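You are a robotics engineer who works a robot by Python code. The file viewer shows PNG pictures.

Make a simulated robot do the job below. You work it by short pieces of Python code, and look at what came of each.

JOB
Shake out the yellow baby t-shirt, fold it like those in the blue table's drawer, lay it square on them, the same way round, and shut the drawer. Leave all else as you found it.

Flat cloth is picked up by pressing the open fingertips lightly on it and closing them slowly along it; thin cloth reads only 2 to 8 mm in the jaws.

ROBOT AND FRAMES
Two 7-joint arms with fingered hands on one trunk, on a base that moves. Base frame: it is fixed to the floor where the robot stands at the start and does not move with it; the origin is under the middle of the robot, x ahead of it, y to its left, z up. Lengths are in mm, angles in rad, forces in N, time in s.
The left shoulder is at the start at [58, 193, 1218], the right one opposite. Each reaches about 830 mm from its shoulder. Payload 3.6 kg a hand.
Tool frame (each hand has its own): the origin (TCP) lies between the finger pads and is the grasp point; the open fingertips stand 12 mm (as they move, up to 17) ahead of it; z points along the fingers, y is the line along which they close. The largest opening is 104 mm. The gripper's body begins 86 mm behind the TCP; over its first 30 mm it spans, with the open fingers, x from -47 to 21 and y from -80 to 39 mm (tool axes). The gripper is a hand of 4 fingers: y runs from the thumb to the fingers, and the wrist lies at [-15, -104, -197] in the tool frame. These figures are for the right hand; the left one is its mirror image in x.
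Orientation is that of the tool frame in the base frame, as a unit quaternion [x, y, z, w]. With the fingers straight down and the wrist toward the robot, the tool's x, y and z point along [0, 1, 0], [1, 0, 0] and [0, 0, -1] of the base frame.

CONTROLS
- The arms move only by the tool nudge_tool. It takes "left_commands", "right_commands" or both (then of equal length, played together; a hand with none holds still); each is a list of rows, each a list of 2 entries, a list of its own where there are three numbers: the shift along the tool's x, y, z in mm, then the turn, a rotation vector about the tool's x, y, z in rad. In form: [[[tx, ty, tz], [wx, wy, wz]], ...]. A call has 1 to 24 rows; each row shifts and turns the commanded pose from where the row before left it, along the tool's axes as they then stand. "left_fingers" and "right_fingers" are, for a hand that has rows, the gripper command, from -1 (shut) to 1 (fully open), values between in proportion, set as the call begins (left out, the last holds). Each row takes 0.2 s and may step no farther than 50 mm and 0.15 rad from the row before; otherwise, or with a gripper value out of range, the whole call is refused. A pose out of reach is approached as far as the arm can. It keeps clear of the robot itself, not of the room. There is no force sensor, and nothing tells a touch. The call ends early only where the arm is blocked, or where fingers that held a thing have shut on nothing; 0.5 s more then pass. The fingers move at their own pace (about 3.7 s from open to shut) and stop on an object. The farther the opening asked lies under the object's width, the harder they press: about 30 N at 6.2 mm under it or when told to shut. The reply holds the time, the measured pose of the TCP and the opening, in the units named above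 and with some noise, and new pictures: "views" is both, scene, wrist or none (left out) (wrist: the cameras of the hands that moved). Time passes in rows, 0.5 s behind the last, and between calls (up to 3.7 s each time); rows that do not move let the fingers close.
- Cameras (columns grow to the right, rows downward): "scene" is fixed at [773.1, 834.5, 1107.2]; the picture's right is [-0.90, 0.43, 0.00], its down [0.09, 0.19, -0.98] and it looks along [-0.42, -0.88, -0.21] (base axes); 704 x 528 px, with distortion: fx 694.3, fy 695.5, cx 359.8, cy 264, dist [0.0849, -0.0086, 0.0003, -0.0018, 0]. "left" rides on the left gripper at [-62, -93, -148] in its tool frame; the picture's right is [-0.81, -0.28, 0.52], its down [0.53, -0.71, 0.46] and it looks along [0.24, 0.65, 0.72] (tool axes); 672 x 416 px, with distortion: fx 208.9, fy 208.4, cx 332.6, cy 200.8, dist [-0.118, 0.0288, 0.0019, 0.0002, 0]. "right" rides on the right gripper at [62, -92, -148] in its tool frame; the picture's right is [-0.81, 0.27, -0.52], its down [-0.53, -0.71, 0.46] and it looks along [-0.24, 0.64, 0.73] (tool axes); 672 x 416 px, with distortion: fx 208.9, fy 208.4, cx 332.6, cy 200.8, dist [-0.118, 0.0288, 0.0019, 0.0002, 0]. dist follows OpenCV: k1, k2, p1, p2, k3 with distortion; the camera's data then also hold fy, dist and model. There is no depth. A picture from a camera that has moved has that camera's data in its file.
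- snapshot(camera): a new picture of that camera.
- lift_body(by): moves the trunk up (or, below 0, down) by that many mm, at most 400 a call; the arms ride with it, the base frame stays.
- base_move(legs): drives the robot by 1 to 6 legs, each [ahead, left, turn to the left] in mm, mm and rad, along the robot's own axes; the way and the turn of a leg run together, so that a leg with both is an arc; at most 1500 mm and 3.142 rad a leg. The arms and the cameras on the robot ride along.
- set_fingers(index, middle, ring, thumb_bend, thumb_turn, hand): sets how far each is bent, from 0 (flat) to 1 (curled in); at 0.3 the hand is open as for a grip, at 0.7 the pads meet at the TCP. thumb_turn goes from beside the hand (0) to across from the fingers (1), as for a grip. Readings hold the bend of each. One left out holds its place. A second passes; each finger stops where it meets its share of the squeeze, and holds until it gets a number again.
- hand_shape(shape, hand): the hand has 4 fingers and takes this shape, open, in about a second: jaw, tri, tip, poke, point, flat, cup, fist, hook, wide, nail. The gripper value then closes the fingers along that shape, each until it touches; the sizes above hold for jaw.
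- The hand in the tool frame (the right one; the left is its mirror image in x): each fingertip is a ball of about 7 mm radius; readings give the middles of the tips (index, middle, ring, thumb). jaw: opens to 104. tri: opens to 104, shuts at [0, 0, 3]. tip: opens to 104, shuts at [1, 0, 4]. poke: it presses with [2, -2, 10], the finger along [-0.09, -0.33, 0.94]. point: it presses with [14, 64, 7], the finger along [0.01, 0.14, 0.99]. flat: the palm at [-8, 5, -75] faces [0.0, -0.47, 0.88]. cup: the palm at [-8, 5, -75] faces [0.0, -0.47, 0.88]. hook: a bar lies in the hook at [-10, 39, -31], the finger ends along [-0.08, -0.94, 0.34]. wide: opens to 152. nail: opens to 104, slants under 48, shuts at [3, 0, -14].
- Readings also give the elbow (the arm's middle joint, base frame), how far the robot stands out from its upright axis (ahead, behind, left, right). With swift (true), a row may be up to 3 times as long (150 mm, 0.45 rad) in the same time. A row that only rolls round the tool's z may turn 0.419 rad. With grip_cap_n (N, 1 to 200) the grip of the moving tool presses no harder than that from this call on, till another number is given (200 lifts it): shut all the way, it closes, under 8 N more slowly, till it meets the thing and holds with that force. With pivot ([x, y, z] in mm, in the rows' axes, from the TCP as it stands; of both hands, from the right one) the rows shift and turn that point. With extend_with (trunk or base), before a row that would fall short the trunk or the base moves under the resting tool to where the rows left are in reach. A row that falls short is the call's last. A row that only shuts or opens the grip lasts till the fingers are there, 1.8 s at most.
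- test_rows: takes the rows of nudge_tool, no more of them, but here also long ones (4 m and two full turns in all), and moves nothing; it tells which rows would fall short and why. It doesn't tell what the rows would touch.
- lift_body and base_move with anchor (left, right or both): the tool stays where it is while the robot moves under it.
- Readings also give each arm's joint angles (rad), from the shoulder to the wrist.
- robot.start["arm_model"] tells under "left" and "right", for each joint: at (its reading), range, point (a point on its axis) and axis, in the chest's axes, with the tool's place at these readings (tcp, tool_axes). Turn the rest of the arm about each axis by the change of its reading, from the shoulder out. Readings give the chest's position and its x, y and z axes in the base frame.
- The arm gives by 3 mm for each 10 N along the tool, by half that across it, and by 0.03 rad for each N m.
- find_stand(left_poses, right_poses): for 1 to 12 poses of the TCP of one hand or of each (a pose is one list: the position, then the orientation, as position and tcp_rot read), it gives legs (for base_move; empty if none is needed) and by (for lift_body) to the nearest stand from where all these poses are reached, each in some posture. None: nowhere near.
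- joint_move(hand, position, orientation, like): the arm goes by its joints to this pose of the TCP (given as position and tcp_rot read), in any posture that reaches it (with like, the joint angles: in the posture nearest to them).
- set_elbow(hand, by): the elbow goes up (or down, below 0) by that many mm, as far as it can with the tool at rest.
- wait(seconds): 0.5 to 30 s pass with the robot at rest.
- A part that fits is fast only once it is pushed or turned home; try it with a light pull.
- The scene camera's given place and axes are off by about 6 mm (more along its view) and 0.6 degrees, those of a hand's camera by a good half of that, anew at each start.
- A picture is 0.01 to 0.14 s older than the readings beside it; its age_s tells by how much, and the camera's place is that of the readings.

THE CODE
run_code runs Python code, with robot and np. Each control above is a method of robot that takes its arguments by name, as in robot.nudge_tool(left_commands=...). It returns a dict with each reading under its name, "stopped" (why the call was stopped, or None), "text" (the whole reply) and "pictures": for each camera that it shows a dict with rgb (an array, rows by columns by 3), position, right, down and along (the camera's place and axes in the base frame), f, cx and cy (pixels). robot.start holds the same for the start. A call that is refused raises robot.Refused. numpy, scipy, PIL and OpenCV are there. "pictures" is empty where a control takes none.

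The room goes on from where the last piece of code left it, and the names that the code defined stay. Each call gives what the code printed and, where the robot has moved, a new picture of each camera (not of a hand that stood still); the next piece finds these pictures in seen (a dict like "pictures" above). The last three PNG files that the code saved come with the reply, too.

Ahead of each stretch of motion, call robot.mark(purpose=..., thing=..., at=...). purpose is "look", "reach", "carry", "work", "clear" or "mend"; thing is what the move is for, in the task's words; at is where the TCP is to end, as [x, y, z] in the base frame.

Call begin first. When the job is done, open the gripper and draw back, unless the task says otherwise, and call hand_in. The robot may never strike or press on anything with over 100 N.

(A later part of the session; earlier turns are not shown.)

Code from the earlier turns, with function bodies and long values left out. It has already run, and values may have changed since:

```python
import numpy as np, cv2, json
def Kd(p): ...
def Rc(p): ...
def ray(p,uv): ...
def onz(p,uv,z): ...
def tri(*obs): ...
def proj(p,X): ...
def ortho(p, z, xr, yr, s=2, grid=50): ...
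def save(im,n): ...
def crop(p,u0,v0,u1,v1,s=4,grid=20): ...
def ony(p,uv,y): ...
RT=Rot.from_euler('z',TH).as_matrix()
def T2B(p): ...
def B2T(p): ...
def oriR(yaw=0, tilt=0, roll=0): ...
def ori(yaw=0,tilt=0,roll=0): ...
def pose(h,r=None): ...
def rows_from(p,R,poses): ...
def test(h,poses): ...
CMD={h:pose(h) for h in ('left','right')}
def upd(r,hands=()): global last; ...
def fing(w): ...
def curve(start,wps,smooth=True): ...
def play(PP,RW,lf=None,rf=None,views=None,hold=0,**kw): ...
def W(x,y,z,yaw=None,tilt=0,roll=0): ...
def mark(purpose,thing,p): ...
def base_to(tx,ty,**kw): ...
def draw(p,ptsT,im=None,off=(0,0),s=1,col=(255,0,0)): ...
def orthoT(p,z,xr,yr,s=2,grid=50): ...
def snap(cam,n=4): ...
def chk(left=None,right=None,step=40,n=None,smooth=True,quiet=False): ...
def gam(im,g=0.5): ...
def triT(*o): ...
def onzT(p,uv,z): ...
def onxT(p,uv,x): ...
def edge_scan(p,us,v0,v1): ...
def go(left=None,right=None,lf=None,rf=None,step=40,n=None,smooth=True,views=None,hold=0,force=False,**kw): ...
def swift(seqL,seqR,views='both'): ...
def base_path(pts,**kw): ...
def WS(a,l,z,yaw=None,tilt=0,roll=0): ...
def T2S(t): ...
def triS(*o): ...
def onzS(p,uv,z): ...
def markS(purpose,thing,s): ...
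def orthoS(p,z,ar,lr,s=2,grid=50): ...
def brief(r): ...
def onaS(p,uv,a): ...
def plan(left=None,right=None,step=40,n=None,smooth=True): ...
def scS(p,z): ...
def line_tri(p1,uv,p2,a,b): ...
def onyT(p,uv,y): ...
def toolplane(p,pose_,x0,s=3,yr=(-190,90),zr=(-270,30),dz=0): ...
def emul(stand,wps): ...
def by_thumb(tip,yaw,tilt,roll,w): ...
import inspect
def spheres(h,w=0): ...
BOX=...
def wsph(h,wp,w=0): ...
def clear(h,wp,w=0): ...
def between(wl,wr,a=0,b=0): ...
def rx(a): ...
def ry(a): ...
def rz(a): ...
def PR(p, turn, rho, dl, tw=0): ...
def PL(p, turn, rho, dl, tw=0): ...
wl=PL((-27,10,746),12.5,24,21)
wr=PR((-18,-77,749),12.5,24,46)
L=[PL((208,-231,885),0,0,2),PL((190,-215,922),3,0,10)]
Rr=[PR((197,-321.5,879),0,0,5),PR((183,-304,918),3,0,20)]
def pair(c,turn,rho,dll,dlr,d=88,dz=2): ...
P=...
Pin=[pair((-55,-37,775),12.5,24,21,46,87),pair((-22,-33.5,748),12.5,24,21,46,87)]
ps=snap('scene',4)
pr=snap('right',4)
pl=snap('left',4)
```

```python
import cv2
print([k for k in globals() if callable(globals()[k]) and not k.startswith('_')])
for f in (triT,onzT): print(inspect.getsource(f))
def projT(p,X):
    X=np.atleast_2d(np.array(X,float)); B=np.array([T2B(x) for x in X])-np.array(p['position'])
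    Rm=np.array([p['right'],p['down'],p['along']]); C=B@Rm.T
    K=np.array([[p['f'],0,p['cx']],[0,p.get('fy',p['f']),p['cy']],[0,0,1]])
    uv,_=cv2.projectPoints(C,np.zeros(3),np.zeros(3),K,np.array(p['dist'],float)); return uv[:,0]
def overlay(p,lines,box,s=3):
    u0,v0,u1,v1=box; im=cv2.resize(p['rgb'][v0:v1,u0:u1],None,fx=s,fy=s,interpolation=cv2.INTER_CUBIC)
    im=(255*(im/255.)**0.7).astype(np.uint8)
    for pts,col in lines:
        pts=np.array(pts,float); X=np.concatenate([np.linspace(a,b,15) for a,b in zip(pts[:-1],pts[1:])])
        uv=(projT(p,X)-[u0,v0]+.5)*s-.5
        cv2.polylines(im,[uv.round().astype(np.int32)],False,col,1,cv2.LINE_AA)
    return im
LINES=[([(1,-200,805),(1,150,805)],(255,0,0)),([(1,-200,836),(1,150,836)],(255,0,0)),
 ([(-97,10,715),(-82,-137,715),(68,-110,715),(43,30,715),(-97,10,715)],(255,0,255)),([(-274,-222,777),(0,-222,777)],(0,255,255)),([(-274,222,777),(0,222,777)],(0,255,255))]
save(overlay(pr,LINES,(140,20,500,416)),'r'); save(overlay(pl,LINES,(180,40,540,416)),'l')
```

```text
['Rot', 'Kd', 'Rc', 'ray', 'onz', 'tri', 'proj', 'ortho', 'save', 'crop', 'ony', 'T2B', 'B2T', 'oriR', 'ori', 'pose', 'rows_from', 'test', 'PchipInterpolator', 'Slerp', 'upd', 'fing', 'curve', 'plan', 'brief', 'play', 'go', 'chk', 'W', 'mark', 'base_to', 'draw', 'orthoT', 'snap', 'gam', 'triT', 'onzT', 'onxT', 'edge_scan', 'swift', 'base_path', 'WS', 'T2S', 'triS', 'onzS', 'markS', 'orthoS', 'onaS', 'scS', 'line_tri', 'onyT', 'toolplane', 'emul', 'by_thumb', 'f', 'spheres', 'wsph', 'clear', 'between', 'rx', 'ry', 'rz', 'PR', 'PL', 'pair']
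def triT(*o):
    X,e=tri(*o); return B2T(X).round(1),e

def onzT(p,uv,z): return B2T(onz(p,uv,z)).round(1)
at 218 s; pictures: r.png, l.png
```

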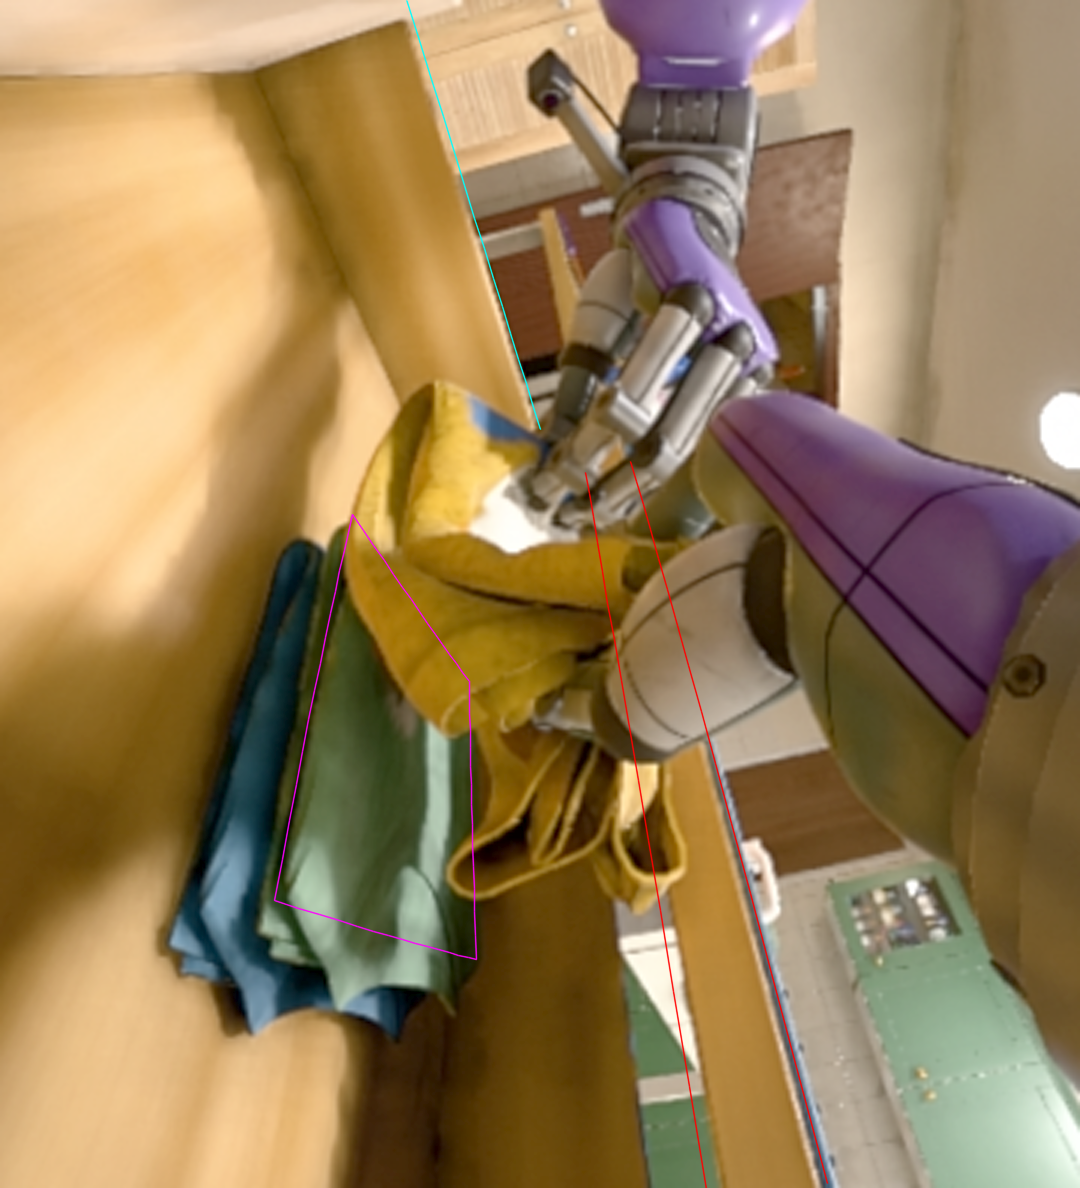

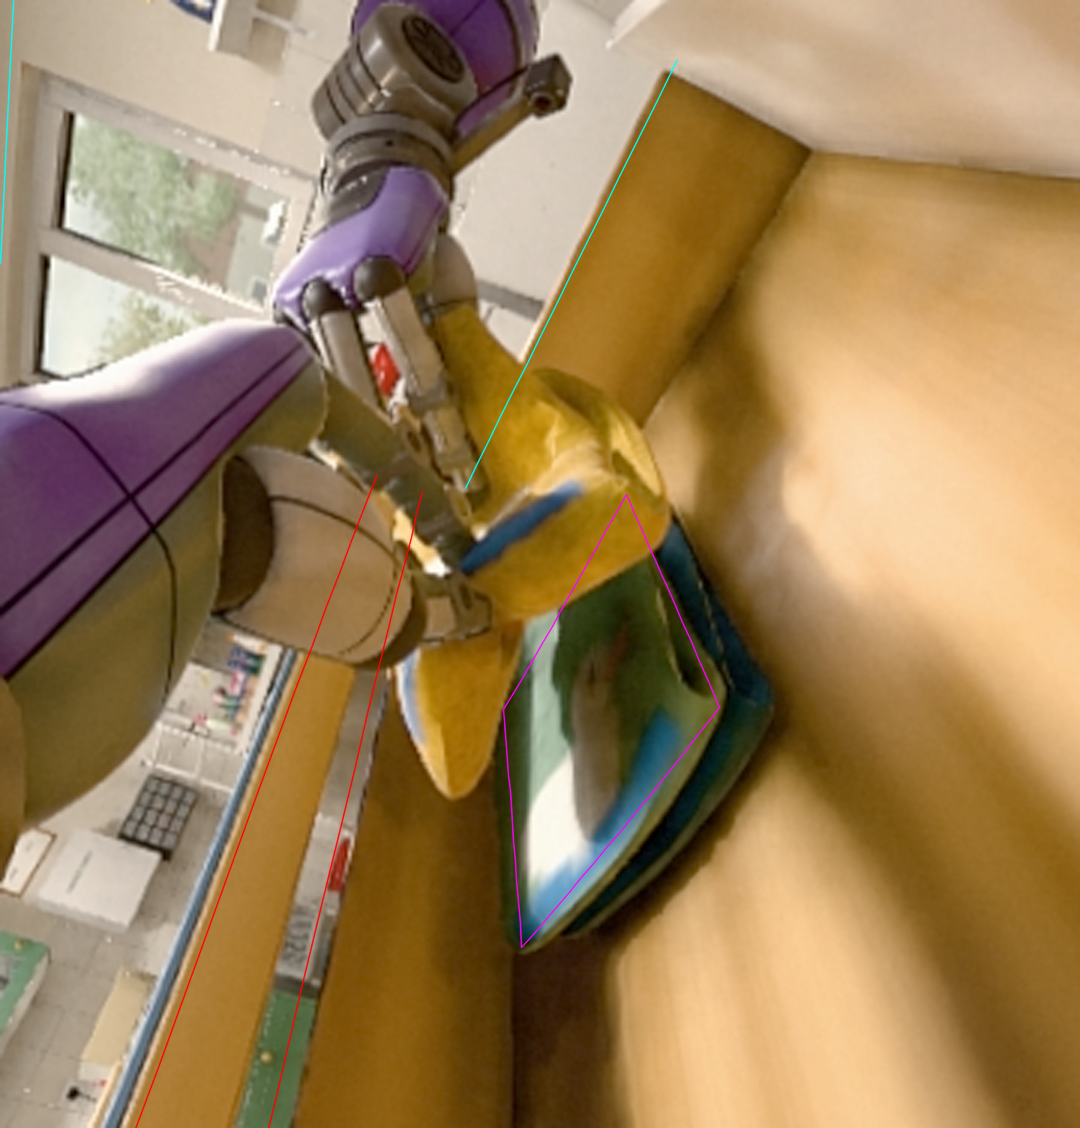

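```python
for y in (15,25,35): print('L far',onyT(pl,(330,305),y),' near',onyT(pl,(402,212),y-20))
print(triT((pl,(400,210)),(pr,(285,147))))
for y in (-100,-115): print('R far hem',onyT(pr,(290,313),y),'collar far',onyT(pr,(353,322),y-10),'near hem',onyT(pr,(288,262),y-10))
print(triT((pl,(360,164)),(pr,(290,262))))
print('neck',triT((pl,(322,143)),(pr,(365,202))))
```

```text
L far [-22.2  15.  773.3]  near [-142.7   -5.   759.6]
L far [-37.5  25.  778.5]  near [-147.6    5.   765. ]
L far [-52.7  35.  783.7]  near [-152.4   15.   770.4]
(array([-146.3,    4. ,  768.9]), [2.7, 2.7])
R far hem [   4.8 -100.   727.3] collar far [  37.4 -110.   794.6] near hem [-104.  -110.   768.6]
R far hem [ -29.  -115.   741.4] collar far [  -5.3 -125.   799.2] near hem [-123.9 -125.   777.5]
(array([-126.8, -128.4,  782.7]), [2.4, 2.4])
neck (array([-139.2, -103.3,  837.4]), [4.8, 4.8])
at 218 s; pictures: none, as the robot has not moved
```

```python
print([ (onxT(pl,(295,262),1)), onxT(pr,(381,414),1), onxT(pl,(257,414),1)])
BOX['top']=((1,-314,808),(485,311,838))
for z in (785,775,765,755,745,738):
    row=[]
    for rho,dlr in ((24,46),(30,50),(36,50),(36,56),(44,56)):
        xs=[x for x in range(-70,0,2) if clear('right',pair((x,-33.5,z),12.5,rho,21,dlr,87)[1])['top'][0]>=5]
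        a,b=pair((xs[-1],-33.5,z),12.5,rho,21,dlr,87)
        row.append((rho,dlr,xs[-1],'w',clear('right',b)['rwall'][0],clear('left',a)['lwall'][0],'b',between(a,b)))
    print(z,row)
```

```text
[array([  1. , -44.5, 818.8]), array([   1. , -197. ,  809.9]), array([  1. , 106.7, 814.1])]
785 [(24, 46, -36, 'w', 21, 64, 'b', 18), (30, 50, -34, 'w', 19, 58, 'b', 16), (36, 50, -32, 'w', 12, 51, 'b', 16), (36, 56, -32, 'w', 23, 51, 'b', 13), (44, 56, -28, 'w', 20, 40, 'b', 14)]
775 [(24, 46, -32, 'w', 14, 54, 'b', 18), (30, 50, -30, 'w', 14, 48, 'b', 16), (36, 50, -28, 'w', 12, 41, 'b', 16), (36, 56, -28, 'w', 21, 41, 'b', 13), (44, 56, -26, 'w', 10, 31, 'b', 14)]
765 [(24, 46, -32, 'w', 9, 44, 'b', 18), (30, 50, -28, 'w', 12, 39, 'b', 16), (36, 50, -24, 'w', 12, 32, 'b', 16), (36, 56, -24, 'w', 21, 32, 'b', 13), (44, 56, -18, 'w', 0, 22, 'b', 14)]
755 [(24, 46, -22, 'w', 6, 35, 'b', 18), (30, 50, -20, 'w', 12, 30, 'b', 16), (36, 50, -18, 'w', 3, 23, 'b', 16), (36, 56, -16, 'w', 14, 23, 'b', 13), (44, 56, -12, 'w', -9, 14, 'b', 14)]
745 [(24, 46, -18, 'w', 6, 26, 'b', 18), (30, 50, -12, 'w', 9, 21, 'b', 16), (36, 50, -6, 'w', -6, 14, 'b', 16), (36, 56, -6, 'w', 4, 14, 'b', 13), (44, 56, -2, 'w', -19, 5, 'b', 14)]
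738 [(24, 46, -14, 'w', 6, 20, 'b', 18), (30, 50, -6, 'w', 2, 14, 'b', 16), (36, 50, -2, 'w', -13, 8, 'b', 16), (36, 56, -2, 'w', -2, 8, 'b', 13), (44, 56, -2, 'w', -26, 0, 'b', 14)]
at 218 s; pictures: none, as the robot has not moved
```

```python
P=[pair((-60,-38,793),12.5,32,21,51,86),pair((-33,-35,779),12.5,36,21,55,86),pair((-23,-34,763),12.5,36,21,55,86),pair((-16,-33.5,751),12.5,33,21,54,86)]
for a,b in P:
    ca,cb=clear('left',a),clear('right',b); print(ca['top'],ca['lwall'],cb['top'],cb['rwall'],between(a,b))
mark('carry','yellow t-shirt',(-14,-76,746))
r=go(left=[a for a,b in P],right=[b for a,b in P],step=10)
ps=snap('scene',4); pr=snap('right',4); pl=snap('left',4)
save(crop(ps,300,220,600,460,3),'s')
save(overlay(pr,LINES[2:],(180,60,460,416),3),'r'); save(overlay(pl,LINES[2:],(220,60,500,400),3),'l')
```

```text
(39, 2) (65, 8) (32, 2) (19, 9) 14
(15, 2) (46, 8) (8, 2) (19, 9) 13
(12, 23) (31, 8) (5, 23) (20, 9) 13
(13, 23) (23, 8) (8, 23) (14, 8) 13
t=221.2 stopped=None
 left: T[-20.4   9.4 750.5] S[  9.4 225.4 750.5] cmdS[  9.2 225.9 750. ] w=0.0 rot.err=0.004 elbowT[-378.  133.  954.]
 right: T[-11.3 -75.8 752.9] S[-75.8 216.3 752.9] cmdS[-76.2 216.1 752. ] w=0.0 rot.err=0.002 elbowT[-307. -457.  906.]
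code92:16: RuntimeWarning: invalid value encountered in cast
  cv2.polylines(im,[uv.round().astype(np.int32)],False,col,1,cv2.LINE_AA)
at 221 s; pictures: scene, right, left, s.png, r.png, l.png
```

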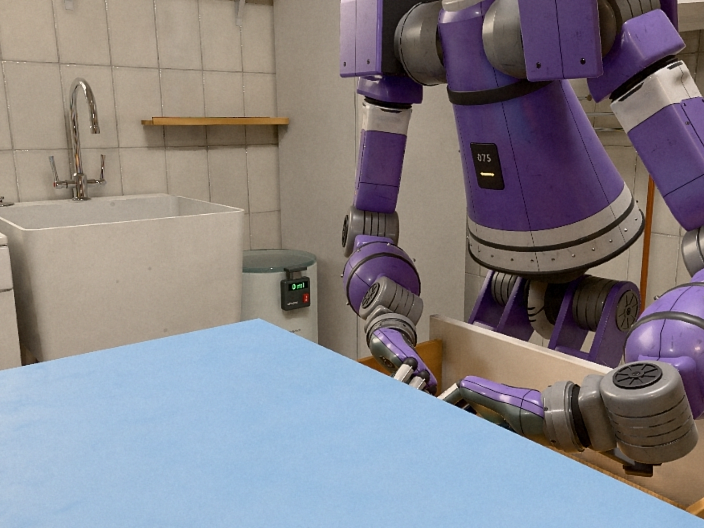

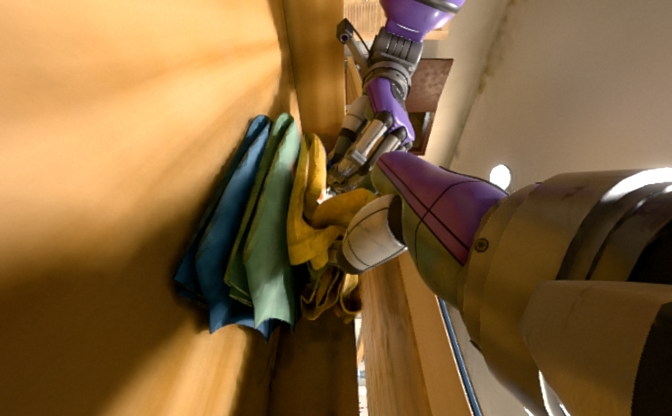

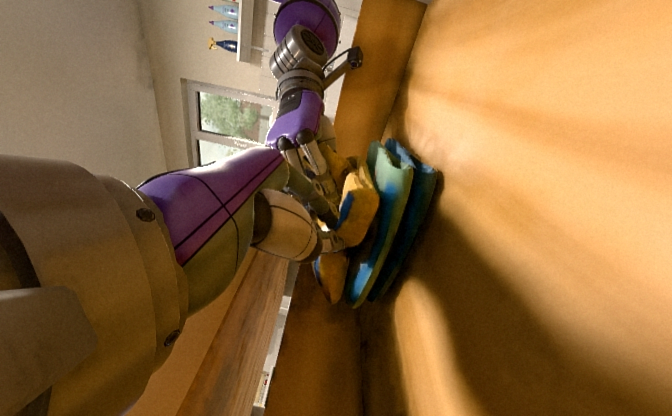

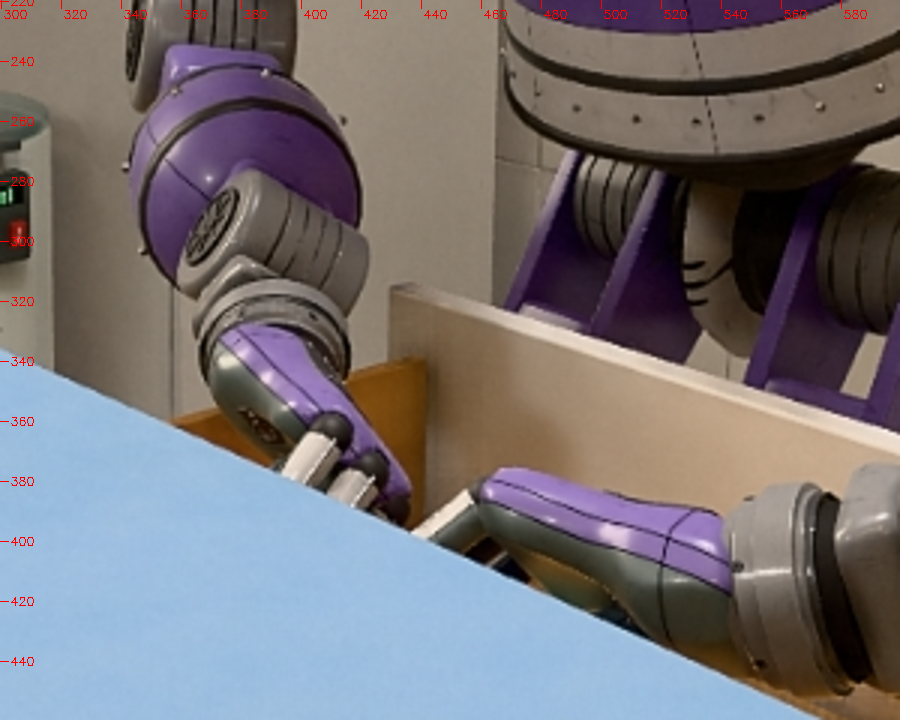

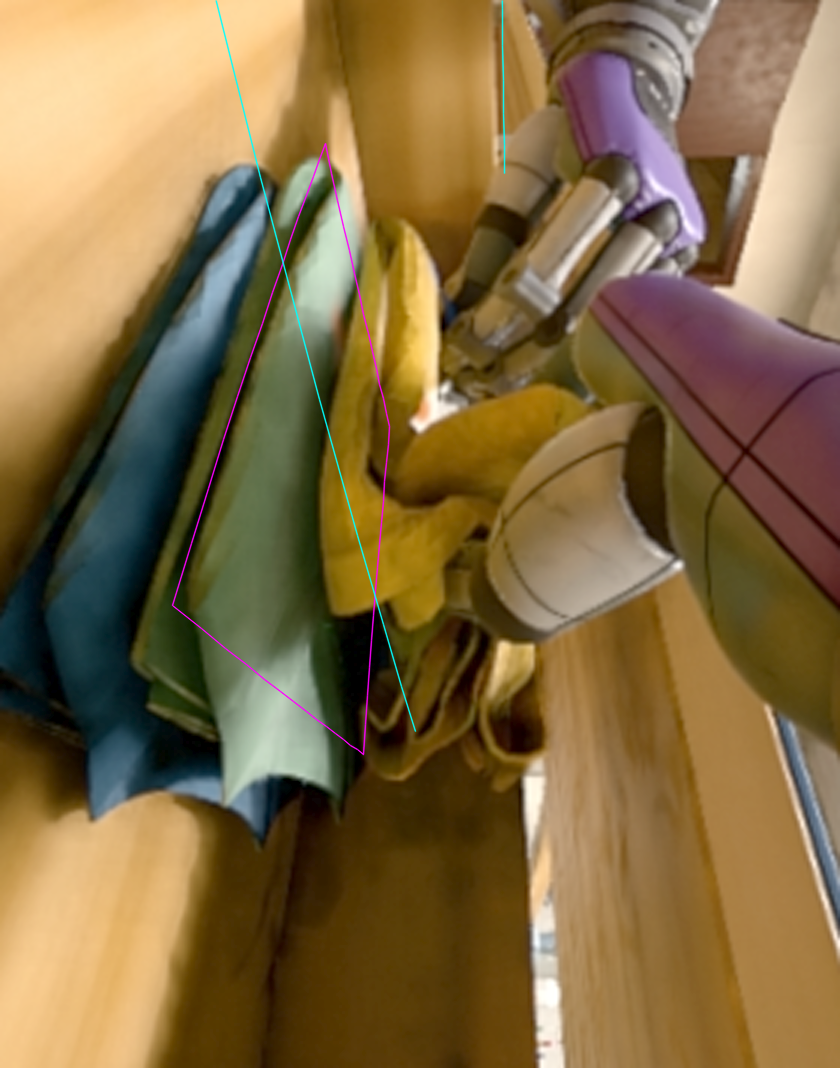

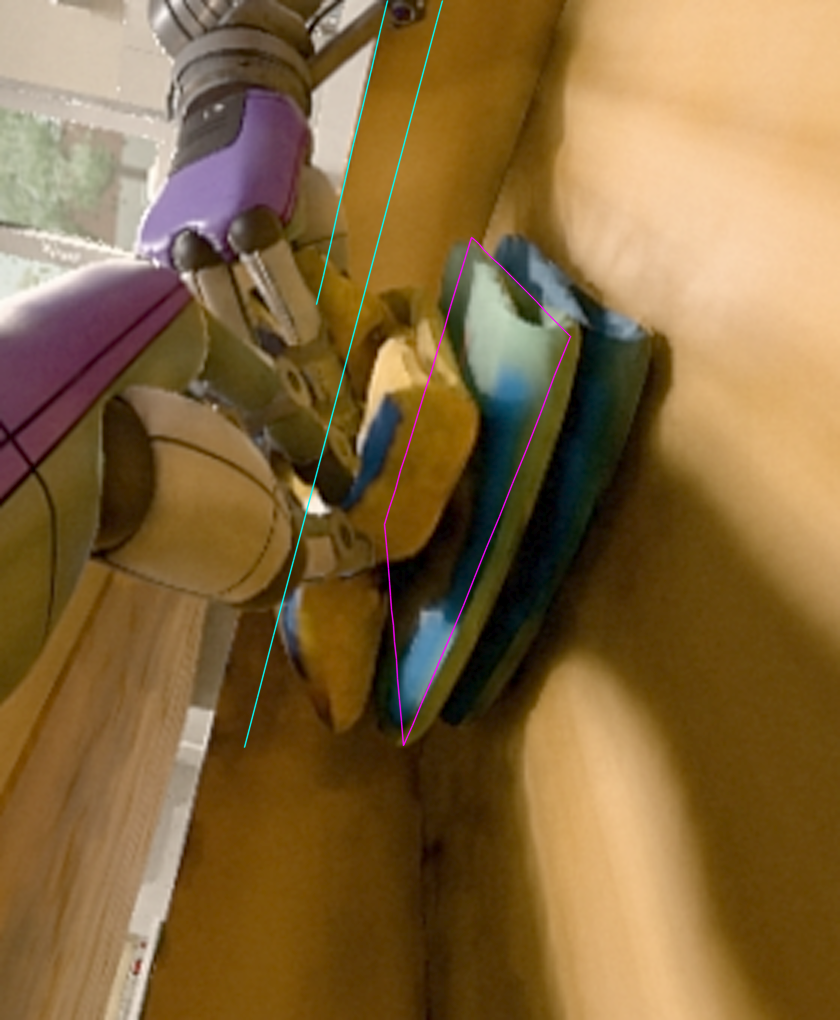

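```python
def big(p,box,s=6,g=.7):
    q=dict(p); q['rgb']=(255*(p['rgb']/255.)**g).astype(np.uint8); return crop(q,*box,s)
save(big(pr,(220,100,380,340),5),'r'); save(big(pl,(290,125,450,320),6),'l')
print('yellow near fold corner',triT((pl,(372,194)),(pr,(310,133))))
print('green near fold corner',triT((pl,(410,168)),(pr,(286,113))))
print('yellow near hem',triT((pl,(357,158)),(pr,(293,262))))
print('green near collar side',triT((pl,(375,142)),(pr,(228,280))))
```

```text
yellow near fold corner (array([-71.6,   6.8, 733.2]), [0.6, 0.6])
green near fold corner (array([-96. ,   1.6, 713.4]), [1.5, 1.5])
yellow near hem (array([ -54.1, -121.4,  733.9]), [1.2, 1.2])
green near collar side (array([ -76.3, -143.8,  712.7]), [1.9, 1.9])
at 221 s; pictures: r.png, l.png
```

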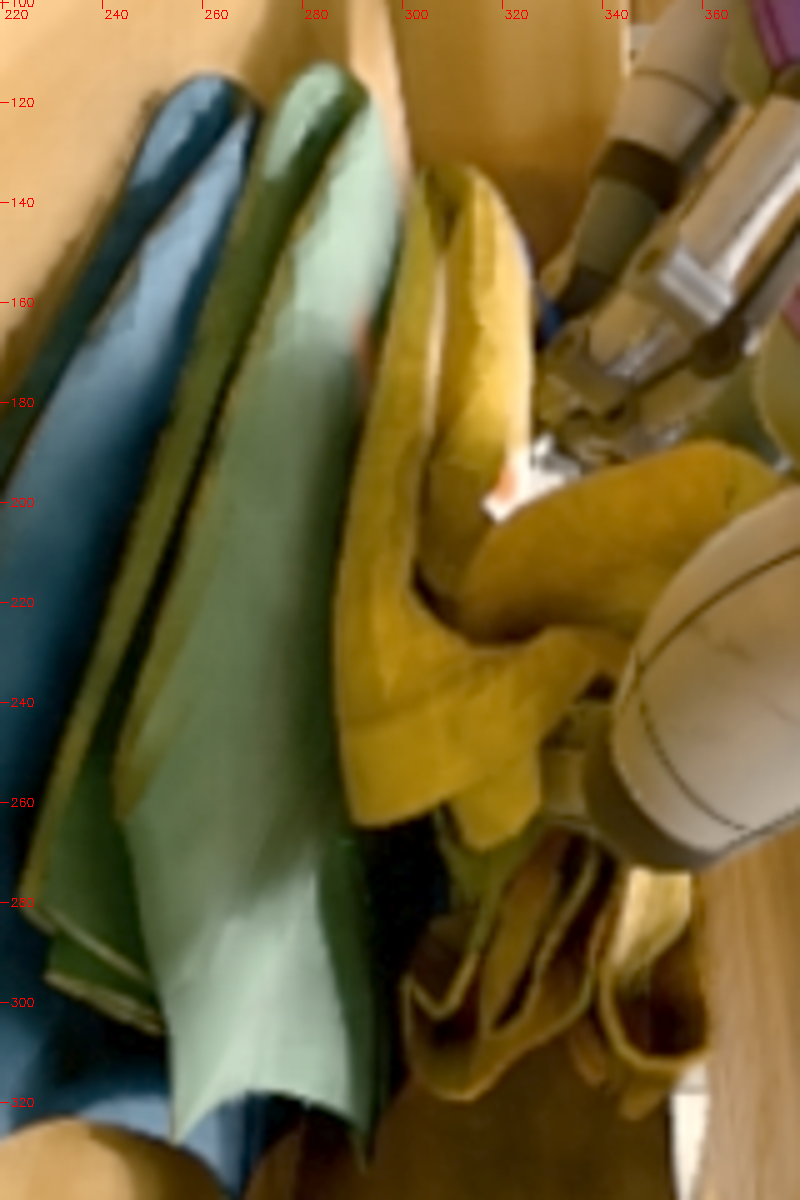

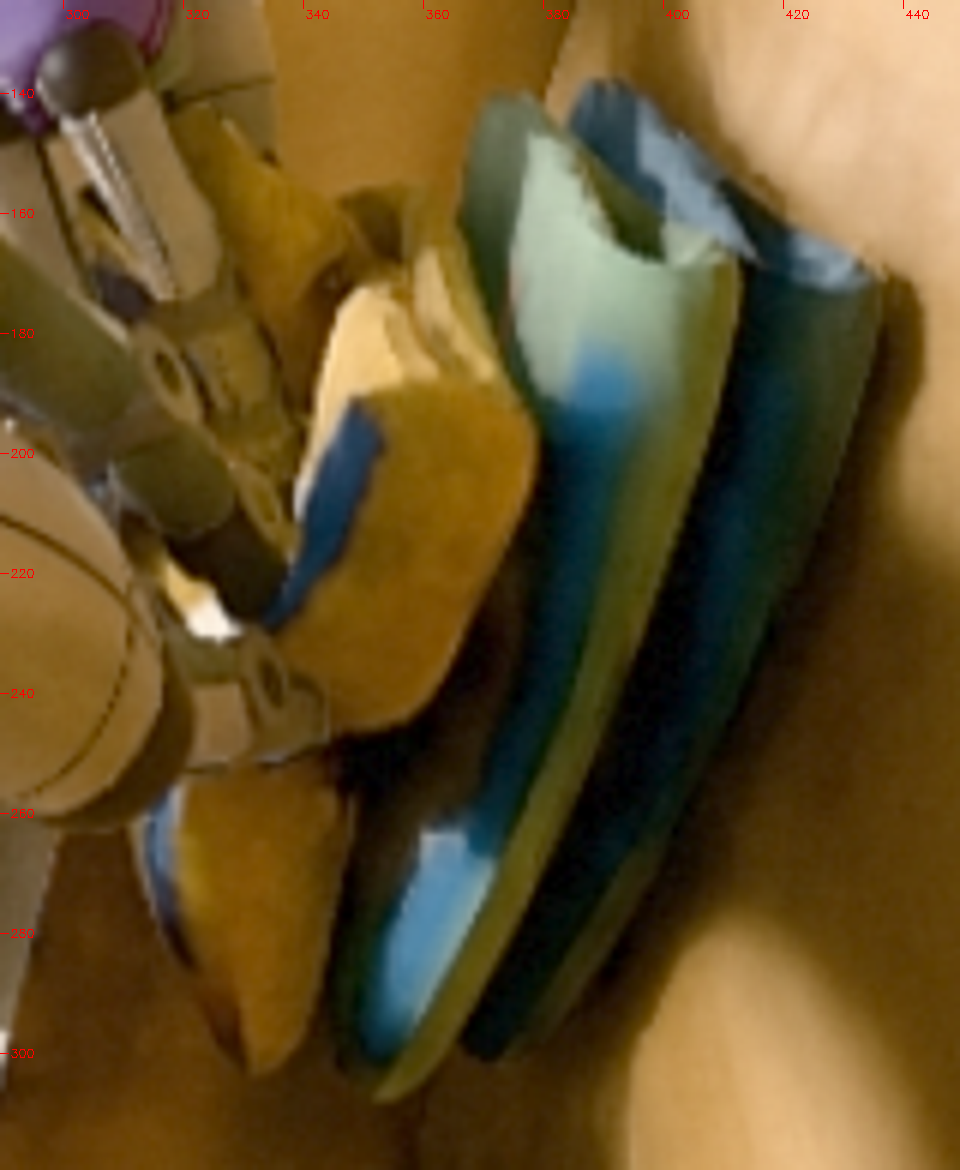

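```python
a,b=pair((-27,-36,745),12.5,23,19,50,87)
print(clear('left',a),clear('right',b),between(a,b))
Rb=RT.T@b[1]; pb=B2T(b[0]); print(pb,Rb.round(2))
b1=(T2B(pb+np.array([-1,-27,0])),b[1]); b2=(T2B(pb+np.array([-1,-42,7])),b[1])
for q,w in ((b1,54),(b2,64)):
    print(clear('right',q,w), wsph('right',q,w)[0][:4].round(0))
r=go(left=[a],right=[b],step=5)
mark('clear','yellow t-shirt',B2T(b2[0]))
r=go(right=[b1,b2],rf=62,n=11)
pr=snap('right',4); pl=snap('left',4)
save(big(pr,(190,80,390,340),4),'r'); save(big(pl,(280,105,450,320),5),'l')
```

```text
{'top': (17, 24), 'rwall': (195, 12), 'lwall': (35, 8), 'front': (102, 9), 'stack': (12, 3)} {'top': (14, 24), 'rwall': (10, 9), 'lwall': (260, 12), 'front': (88, 9), 'stack': (15, 3)} 14
[-22.076 -79.22  746.   ] [[-0.73 -0.03  0.68]
 [ 0.19  0.95  0.25]
 [-0.65  0.31 -0.69]]
{'top': (11, 23), 'rwall': (-16, 9), 'lwall': (273, 12), 'front': (87, 9), 'stack': (7, 3)} [[ -26.  -72.  750.]
 [ -13.  -75.  761.]
 [  -4.  -78.  775.]
 [ -20. -139.  733.]]
{'top': (5, 23), 'rwall': (-11, 9), 'lwall': (286, 12), 'front': (87, 9), 'stack': (19, 3)} [[ -26.  -82.  758.]
 [ -14.  -85.  770.]
 [  -5.  -88.  783.]
 [ -20. -158.  738.]]
t=224.0 stopped=None
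 left: T[-31.    7.3 744.6] S[  7.3 236.  744.6] cmdS[  7.2 236.9 744. ] w=0.0 rot.err=0.005 elbowT[-376.  148.  963.]
 right: T[-22.  -78.6 747.5] S[-78.6 227.  747.5] cmdS[-79.2 227.1 746. ] w=0.0 rot.err=0.005 elbowT[-271. -483.  915.]
t=226.7 stopped=None
 left: T[-31.1   7.6 744.8] S[  7.6 236.1 744.8] cmdS[  7.2 236.9 744. ] w=0.0 rot.err=0.005 elbowT[-376.  148.  964.]
 right: T[ -23.2 -120.3  753.4] S[-120.3  228.2  753.4] cmdS[-121.2  228.1  753. ] w=64.4 rot.err=0.002 elbowT[-274. -522.  926.]
at 227 s; pictures: scene, right, left, r.png, l.png
```

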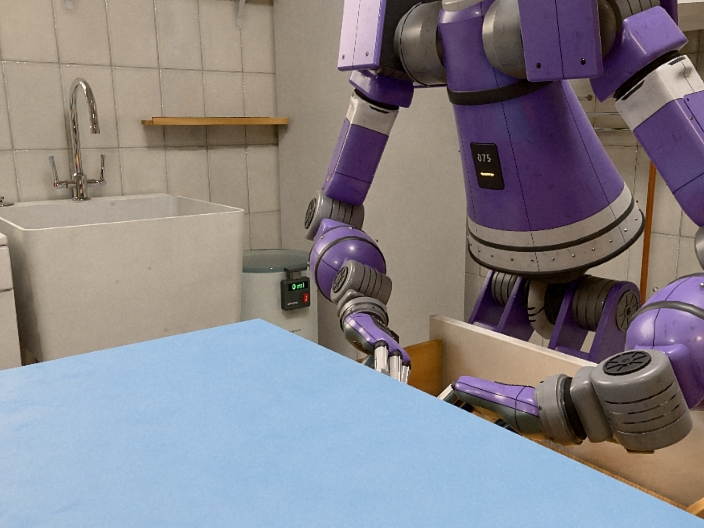

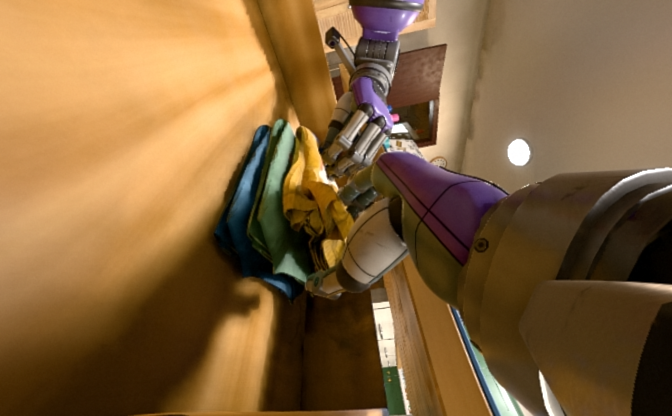

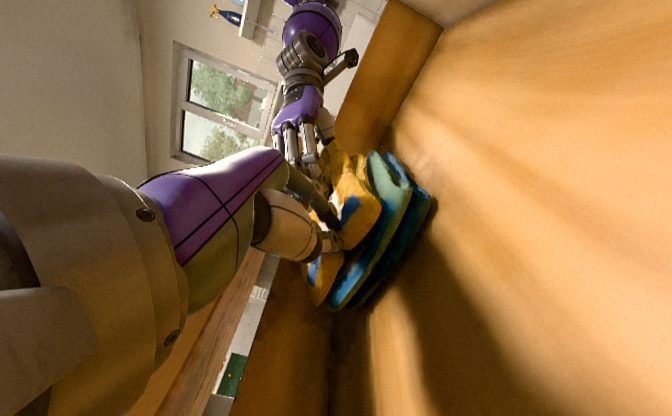

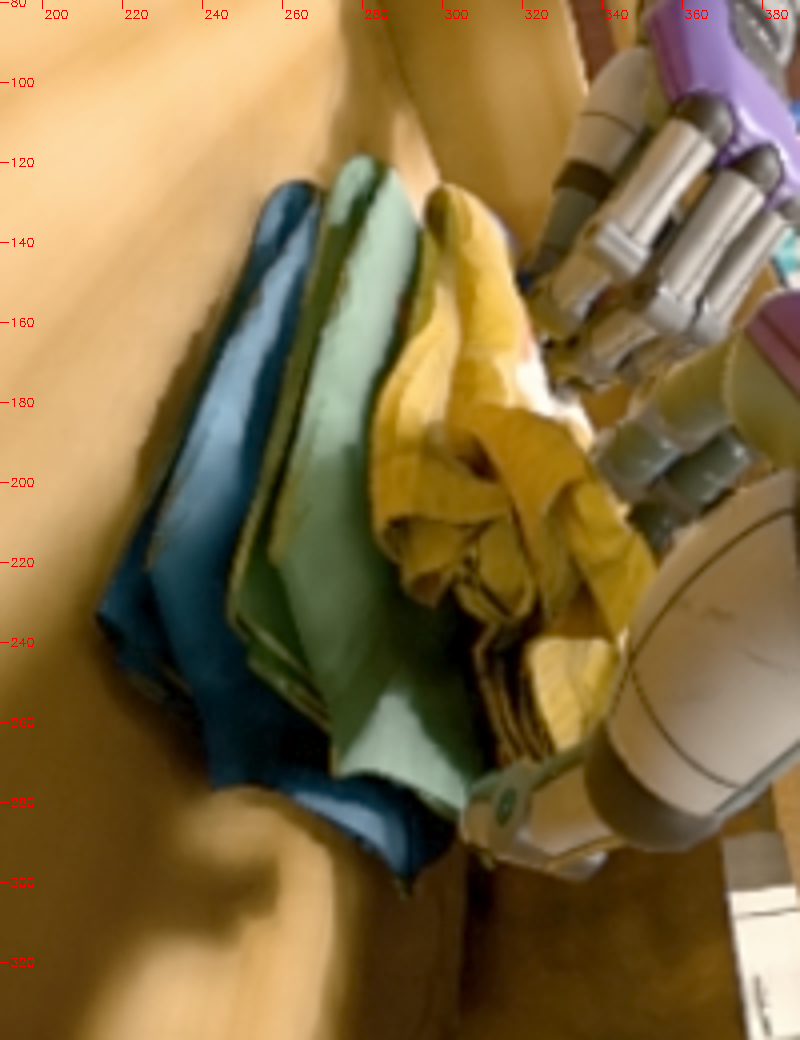

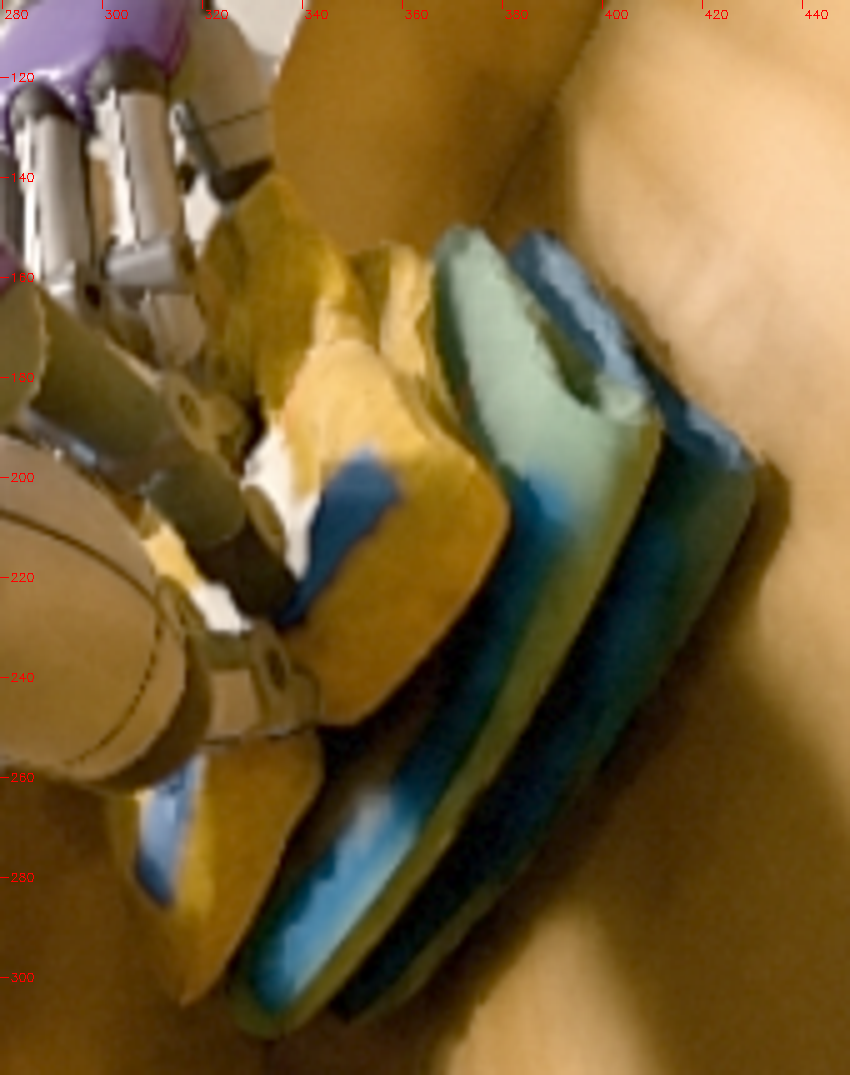

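```python
print('cam',B2T(pr['position']).round(1))
print(wsph('right',CMD['right'],64)[0][[0,1,2,3,8,9]].round(0))
print('flap tip',triT((pl,(334,140)),(pr,(353,222))), 'flap side', triT((pl,(350,165)),(pr,(308,184))))
print('near fold corner',triT((pl,(378,202)),(pr,(301,127))), 'near hem',triT((pl,(360,156)),(pr,(285,208))))
for rho,dl,tw in ((23,60,0),(20,65,0),(20,65,10),(25,70,0),(15,60,0),(23,75,0)):
  for tip in ((-28,-95,752),(-26,-135,742)):
    R_=PR((0,0,0),12.5,rho,dl,tw)[1]; q=(T2B(tip)-R_@np.array([6,39,3.]),R_); c=clear('right',q,64); C=wsph('right',q,64)[0]
    print(rho,dl,tw,tip,c['top'],c['rwall'],c['stack'],between(CMD['left'],q,0,64),C[[1,2,3,9]].round(0).tolist())
```

```text
cam [-165.7 -232.3  785.3]
[[ -26.  -82.  758.]
 [ -14.  -85.  770.]
 [  -5.  -88.  783.]
 [ -20. -158.  738.]
 [-142. -272.  866.]
 [-166. -234.  786.]]
flap tip (array([ -69. , -144.4,  773.9]), [3.0, 3.0]) flap side (array([-65.1, -90.2, 744. ]), [1.3, 1.3])
near fold corner (array([-80.9,   6.1, 731.3]), [0.6, 0.6]) near hem (array([ -70.8, -122.5,  731. ]), [1.8, 1.8])
23 60 0 (-28, -95, 752) (12, 23) (1, 9) (25, 0) 44 [[-15.0, -97.0, 763.0], [-7.0, -99.0, 777.0], [-26.0, -174.0, 744.0], [-178.0, -231.0, 799.0]]
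23 60 0 (-26, -135, 742) (17, 24) (-10, 5) (15, 0) 85 [[-13.0, -137.0, 753.0], [-5.0, -139.0, 767.0], [-24.0, -214.0, 734.0], [-176.0, -271.0, 789.0]]
20 65 0 (-28, -95, 752) (12, 23) (19, 9) (25, 0) 42 [[-15.0, -97.0, 763.0], [-6.0, -97.0, 776.0], [-29.0, -174.0, 751.0], [-180.0, -221.0, 817.0]]
20 65 0 (-26, -135, 742) (15, 24) (-6, 5) (15, 0) 82 [[-13.0, -137.0, 753.0], [-4.0, -137.0, 766.0], [-27.0, -214.0, 741.0], [-178.0, -261.0, 807.0]]
20 65 10 (-28, -95, 752) (7, 24) (34, 4) (25, 0) 43 [[-13.0, -95.0, 761.0], [-2.0, -95.0, 773.0], [-23.0, -174.0, 754.0], [-159.0, -227.0, 844.0]]
20 65 10 (-26, -135, 742) (11, 24) (-5, 4) (15, 0) 83 [[-11.0, -135.0, 751.0], [-0.0, -135.0, 763.0], [-21.0, -214.0, 744.0], [-157.0, -267.0, 834.0]]
25 70 0 (-28, -95, 752) (13, 23) (14, 9) (25, 0) 39 [[-16.0, -96.0, 764.0], [-8.0, -96.0, 779.0], [-32.0, -174.0, 756.0], [-190.0, -211.0, 811.0]]
25 70 0 (-26, -135, 742) (19, 24) (-3, 4) (15, 0) 80 [[-14.0, -136.0, 754.0], [-6.0, -136.0, 769.0], [-30.0, -214.0, 746.0], [-188.0, -251.0, 801.0]]
15 60 0 (-28, -95, 752) (9, 24) (23, 9) (25, 0) 44 [[-14.0, -97.0, 761.0], [-3.0, -98.0, 774.0], [-27.0, -174.0, 745.0], [-170.0, -230.0, 822.0]]
15 60 0 (-26, -135, 742) (11, 24) (-9, 5) (15, 0) 85 [[-12.0, -137.0, 751.0], [-1.0, -138.0, 764.0], [-25.0, -214.0, 735.0], [-168.0, -270.0, 812.0]]
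23 75 0 (-28, -95, 752) (13, 23) (30, 9) (25, 0) 37 [[-16.0, -96.0, 764.0], [-7.0, -95.0, 778.0], [-34.0, -173.0, 763.0], [-192.0, -200.0, 824.0]]
23 75 0 (-26, -135, 742) (18, 24) (0, 4) (15, 0) 78 [[-14.0, -136.0, 754.0], [-5.0, -135.0, 768.0], [-32.0, -213.0, 753.0], [-190.0, -240.0, 814.0]]
at 227 s; pictures: none, as the robot has not moved
```

```python
def by_index(tip,R_,w): return (T2B(tip)-R_@np.array([6,7+w/2,3.]),R_)
def pathclear(h,wps,w,**kw):
    PP,RW=plan(**{h:wps},**kw); out=[]
    for q in PP[h]:
        c=clear(h,q,w); out.append((c['top'][0],c['rwall'][0],c['lwall'][0],c['front'][0],c['stack'][0]))
    return np.array(out)
R1=PR((0,0,0),12.5,19,62,4)[1]; R2=PR((0,0,0),12.5,14,70,3)[1]
S=[by_index((-29,-92,754),R1,58),by_index((-28,-110,746),R2,54),by_index((-27,-130,741),R2,54)]
pc=pathclear('right',S,56,step=8); print(pc.T)
print(wsph('right',S[-1],54)[0][[0,1,2,3,8,9]].round(0))
assert pc[:,0].min()>=4 and pc[3:,1].min()>=3
mark('work','yellow t-shirt',B2T(S[-1][0]))
r=go(right=S,rf=54,step=8)
pr=snap('right',4); pl=snap('left',4)
save(big(pr,(190,80,390,340),4),'r'); save(big(pl,(280,105,450,320),5),'l')
```

```text
[[  6   6   6   6   7   7   8   9  11  10   9   9   9  10  11  11  12]
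 [ -8  -4   0   5  10  15  20  25  30  35  37  35  32  28  22  15   9]
 [287 286 286 285 285 286 286 286 287 288 290 293 296 300 306 312 318]
 [ 87  86  86  85  85  85  86  87  88  89  90  91  93  93  93  93  93]
 [ 19  20  22  23  25  27  28  27  26  25  23  22  20  18  17  15  14]]
[[ -26. -130.  740.]
 [ -12. -131.  750.]
 [  -1. -130.  762.]
 [ -27. -199.  748.]
 [-132. -252.  924.]
 [-167. -241.  840.]]
t=230.4 stopped=None
 left: T[-31.1   7.6 744.7] S[  7.6 236.1 744.7] cmdS[  7.2 236.9 744. ] w=0.0 rot.err=0.005 elbowT[-376.  148.  964.]
 right: T[ -26.4 -163.6  749.3] S[-163.6  231.4  749.3] cmdS[-163.8  231.3  748.5] w=53.8 rot.err=0.003 elbowT[-233. -524.  938.]
at 230 s; pictures: scene, right, r.png, l.png
```

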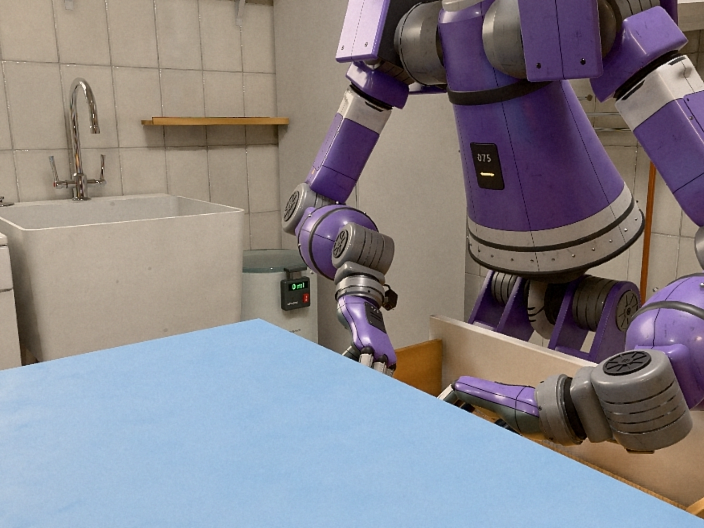

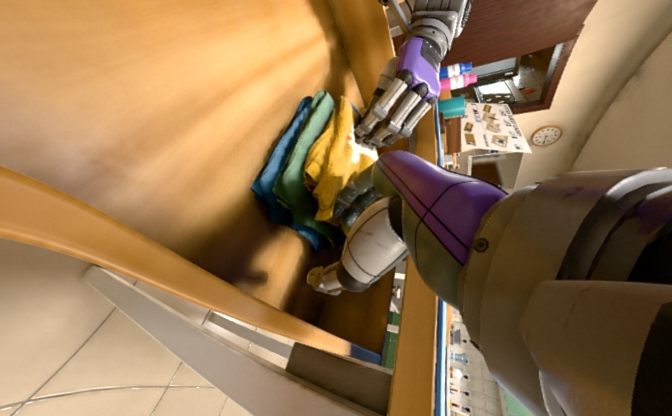

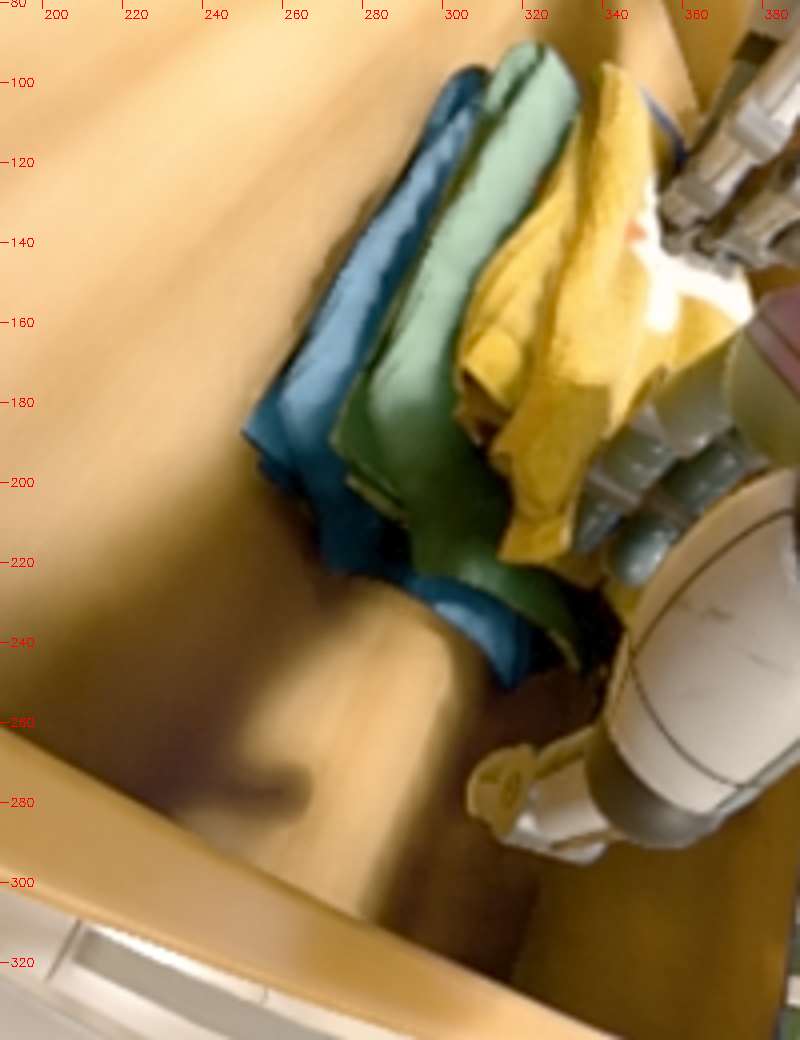

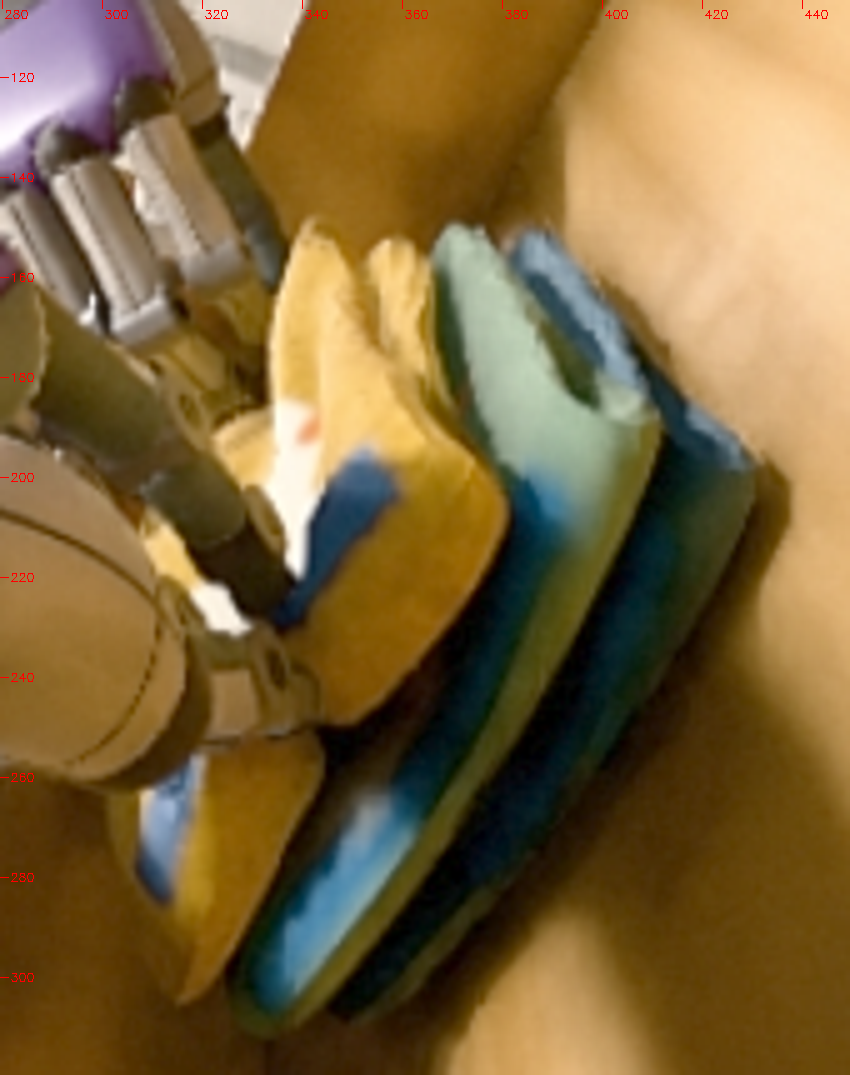

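```python
print('shoulder',triT((pl,(342,149)),(pr,(312,194))),'hem',triT((pl,(358,153)),(pr,(305,172))),'green',triT((pl,(371,150)),(pr,(273,190))))
Rl=CMD['left'][1]; pl0=B2T(CMD['left'][0]); pr0=B2T(CMD['right'][0])
L=[(T2B(pl0+[0,2,2]),Rl),(T2B(pl0+[-2,6,10]),Rl)]
print(pathclear('left',L,36,n=7).T)
mark('clear','yellow t-shirt',(-110,60,860))
r=go(left=L,lf=38,n=7)
L=[PL((-45,20,785),12.5,22,14),PL((-95,45,850),25,12,0)]
Rr=[PR((-42,-160,785),12.5,12,68),PR((-90,-160,850),0,8,62)]
a=pathclear('left',L,38,step=18); b=pathclear('right',Rr,54,step=18); print(a.T); print(b.T)
assert a[:,:4].min()>3 and b[:,:4].min()>3
r=go(left=L,right=Rr,step=18)
pr=snap('right',4); pl=snap('left',4)
save(big(pr,(170,80,400,340),4),'r'); save(big(pl,(280,105,500,340),4),'l')
```

```text
shoulder (array([ -65.4, -146.8,  750.5]), [6.2, 6.2]) hem (array([ -73.3, -125.9,  734.3]), [2.5, 2.5]) green (array([ -78.3, -149.9,  715. ]), [2.4, 2.4])
[[ 17  16  15  14  14  13  13]
 [187 188 190 191 192 192 193]
 [ 35  36  37  38  40  41  42]
 [102 102 102 102 101 101 100]
 [  6   7   8  10  12  14  15]]
t=232.3 stopped=None
 left: T[-33.1  13.8 754.3] S[ 13.8 238.1 754.3] cmdS[ 13.2 238.9 754. ] w=37.8 rot.err=0.005 elbowT[-380.  153.  968.]
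 right: T[ -26.4 -163.3  749.3] S[-163.3  231.4  749.3] cmdS[-163.8  231.3  748.5] w=53.8 rot.err=0.003 elbowT[-233. -524.  938.]
[[ 12  16  20  26  32  40  49  56  62]
 [194 198 202 207 213 219 225 229 232]
 [ 59  73  89 108 128 147 156 157 157]
 [ 96  94  93  96 104 114 125 133 139]
 [ 27  43  57  72  87 100 111 118 121]]
[[ 10   7  14  23  34  47  58]
 [ 11  17  23  34  46  57  65]
 [318 317 316 318 322 326 330]
 [ 92  92  94  99 106 114 121]
 [ 26  42  60  79  96 110 120]]
t=234.5 stopped=None
 left: T[-94.4  45.5 849.8] S[ 45.5 299.4 849.8] cmdS[ 45. 300. 850.] w=37.4 rot.err=0.002 elbowT[-462.  210. 1064.]
 right: T[ -89.8 -159.8  850.8] S[-159.8  294.8  850.8] cmdS[-160.  295.  850.] w=53.8 rot.err=0.004 elbowT[-274. -513.  923.]
at 234 s; pictures: scene, right, left, r.png, l.png
```

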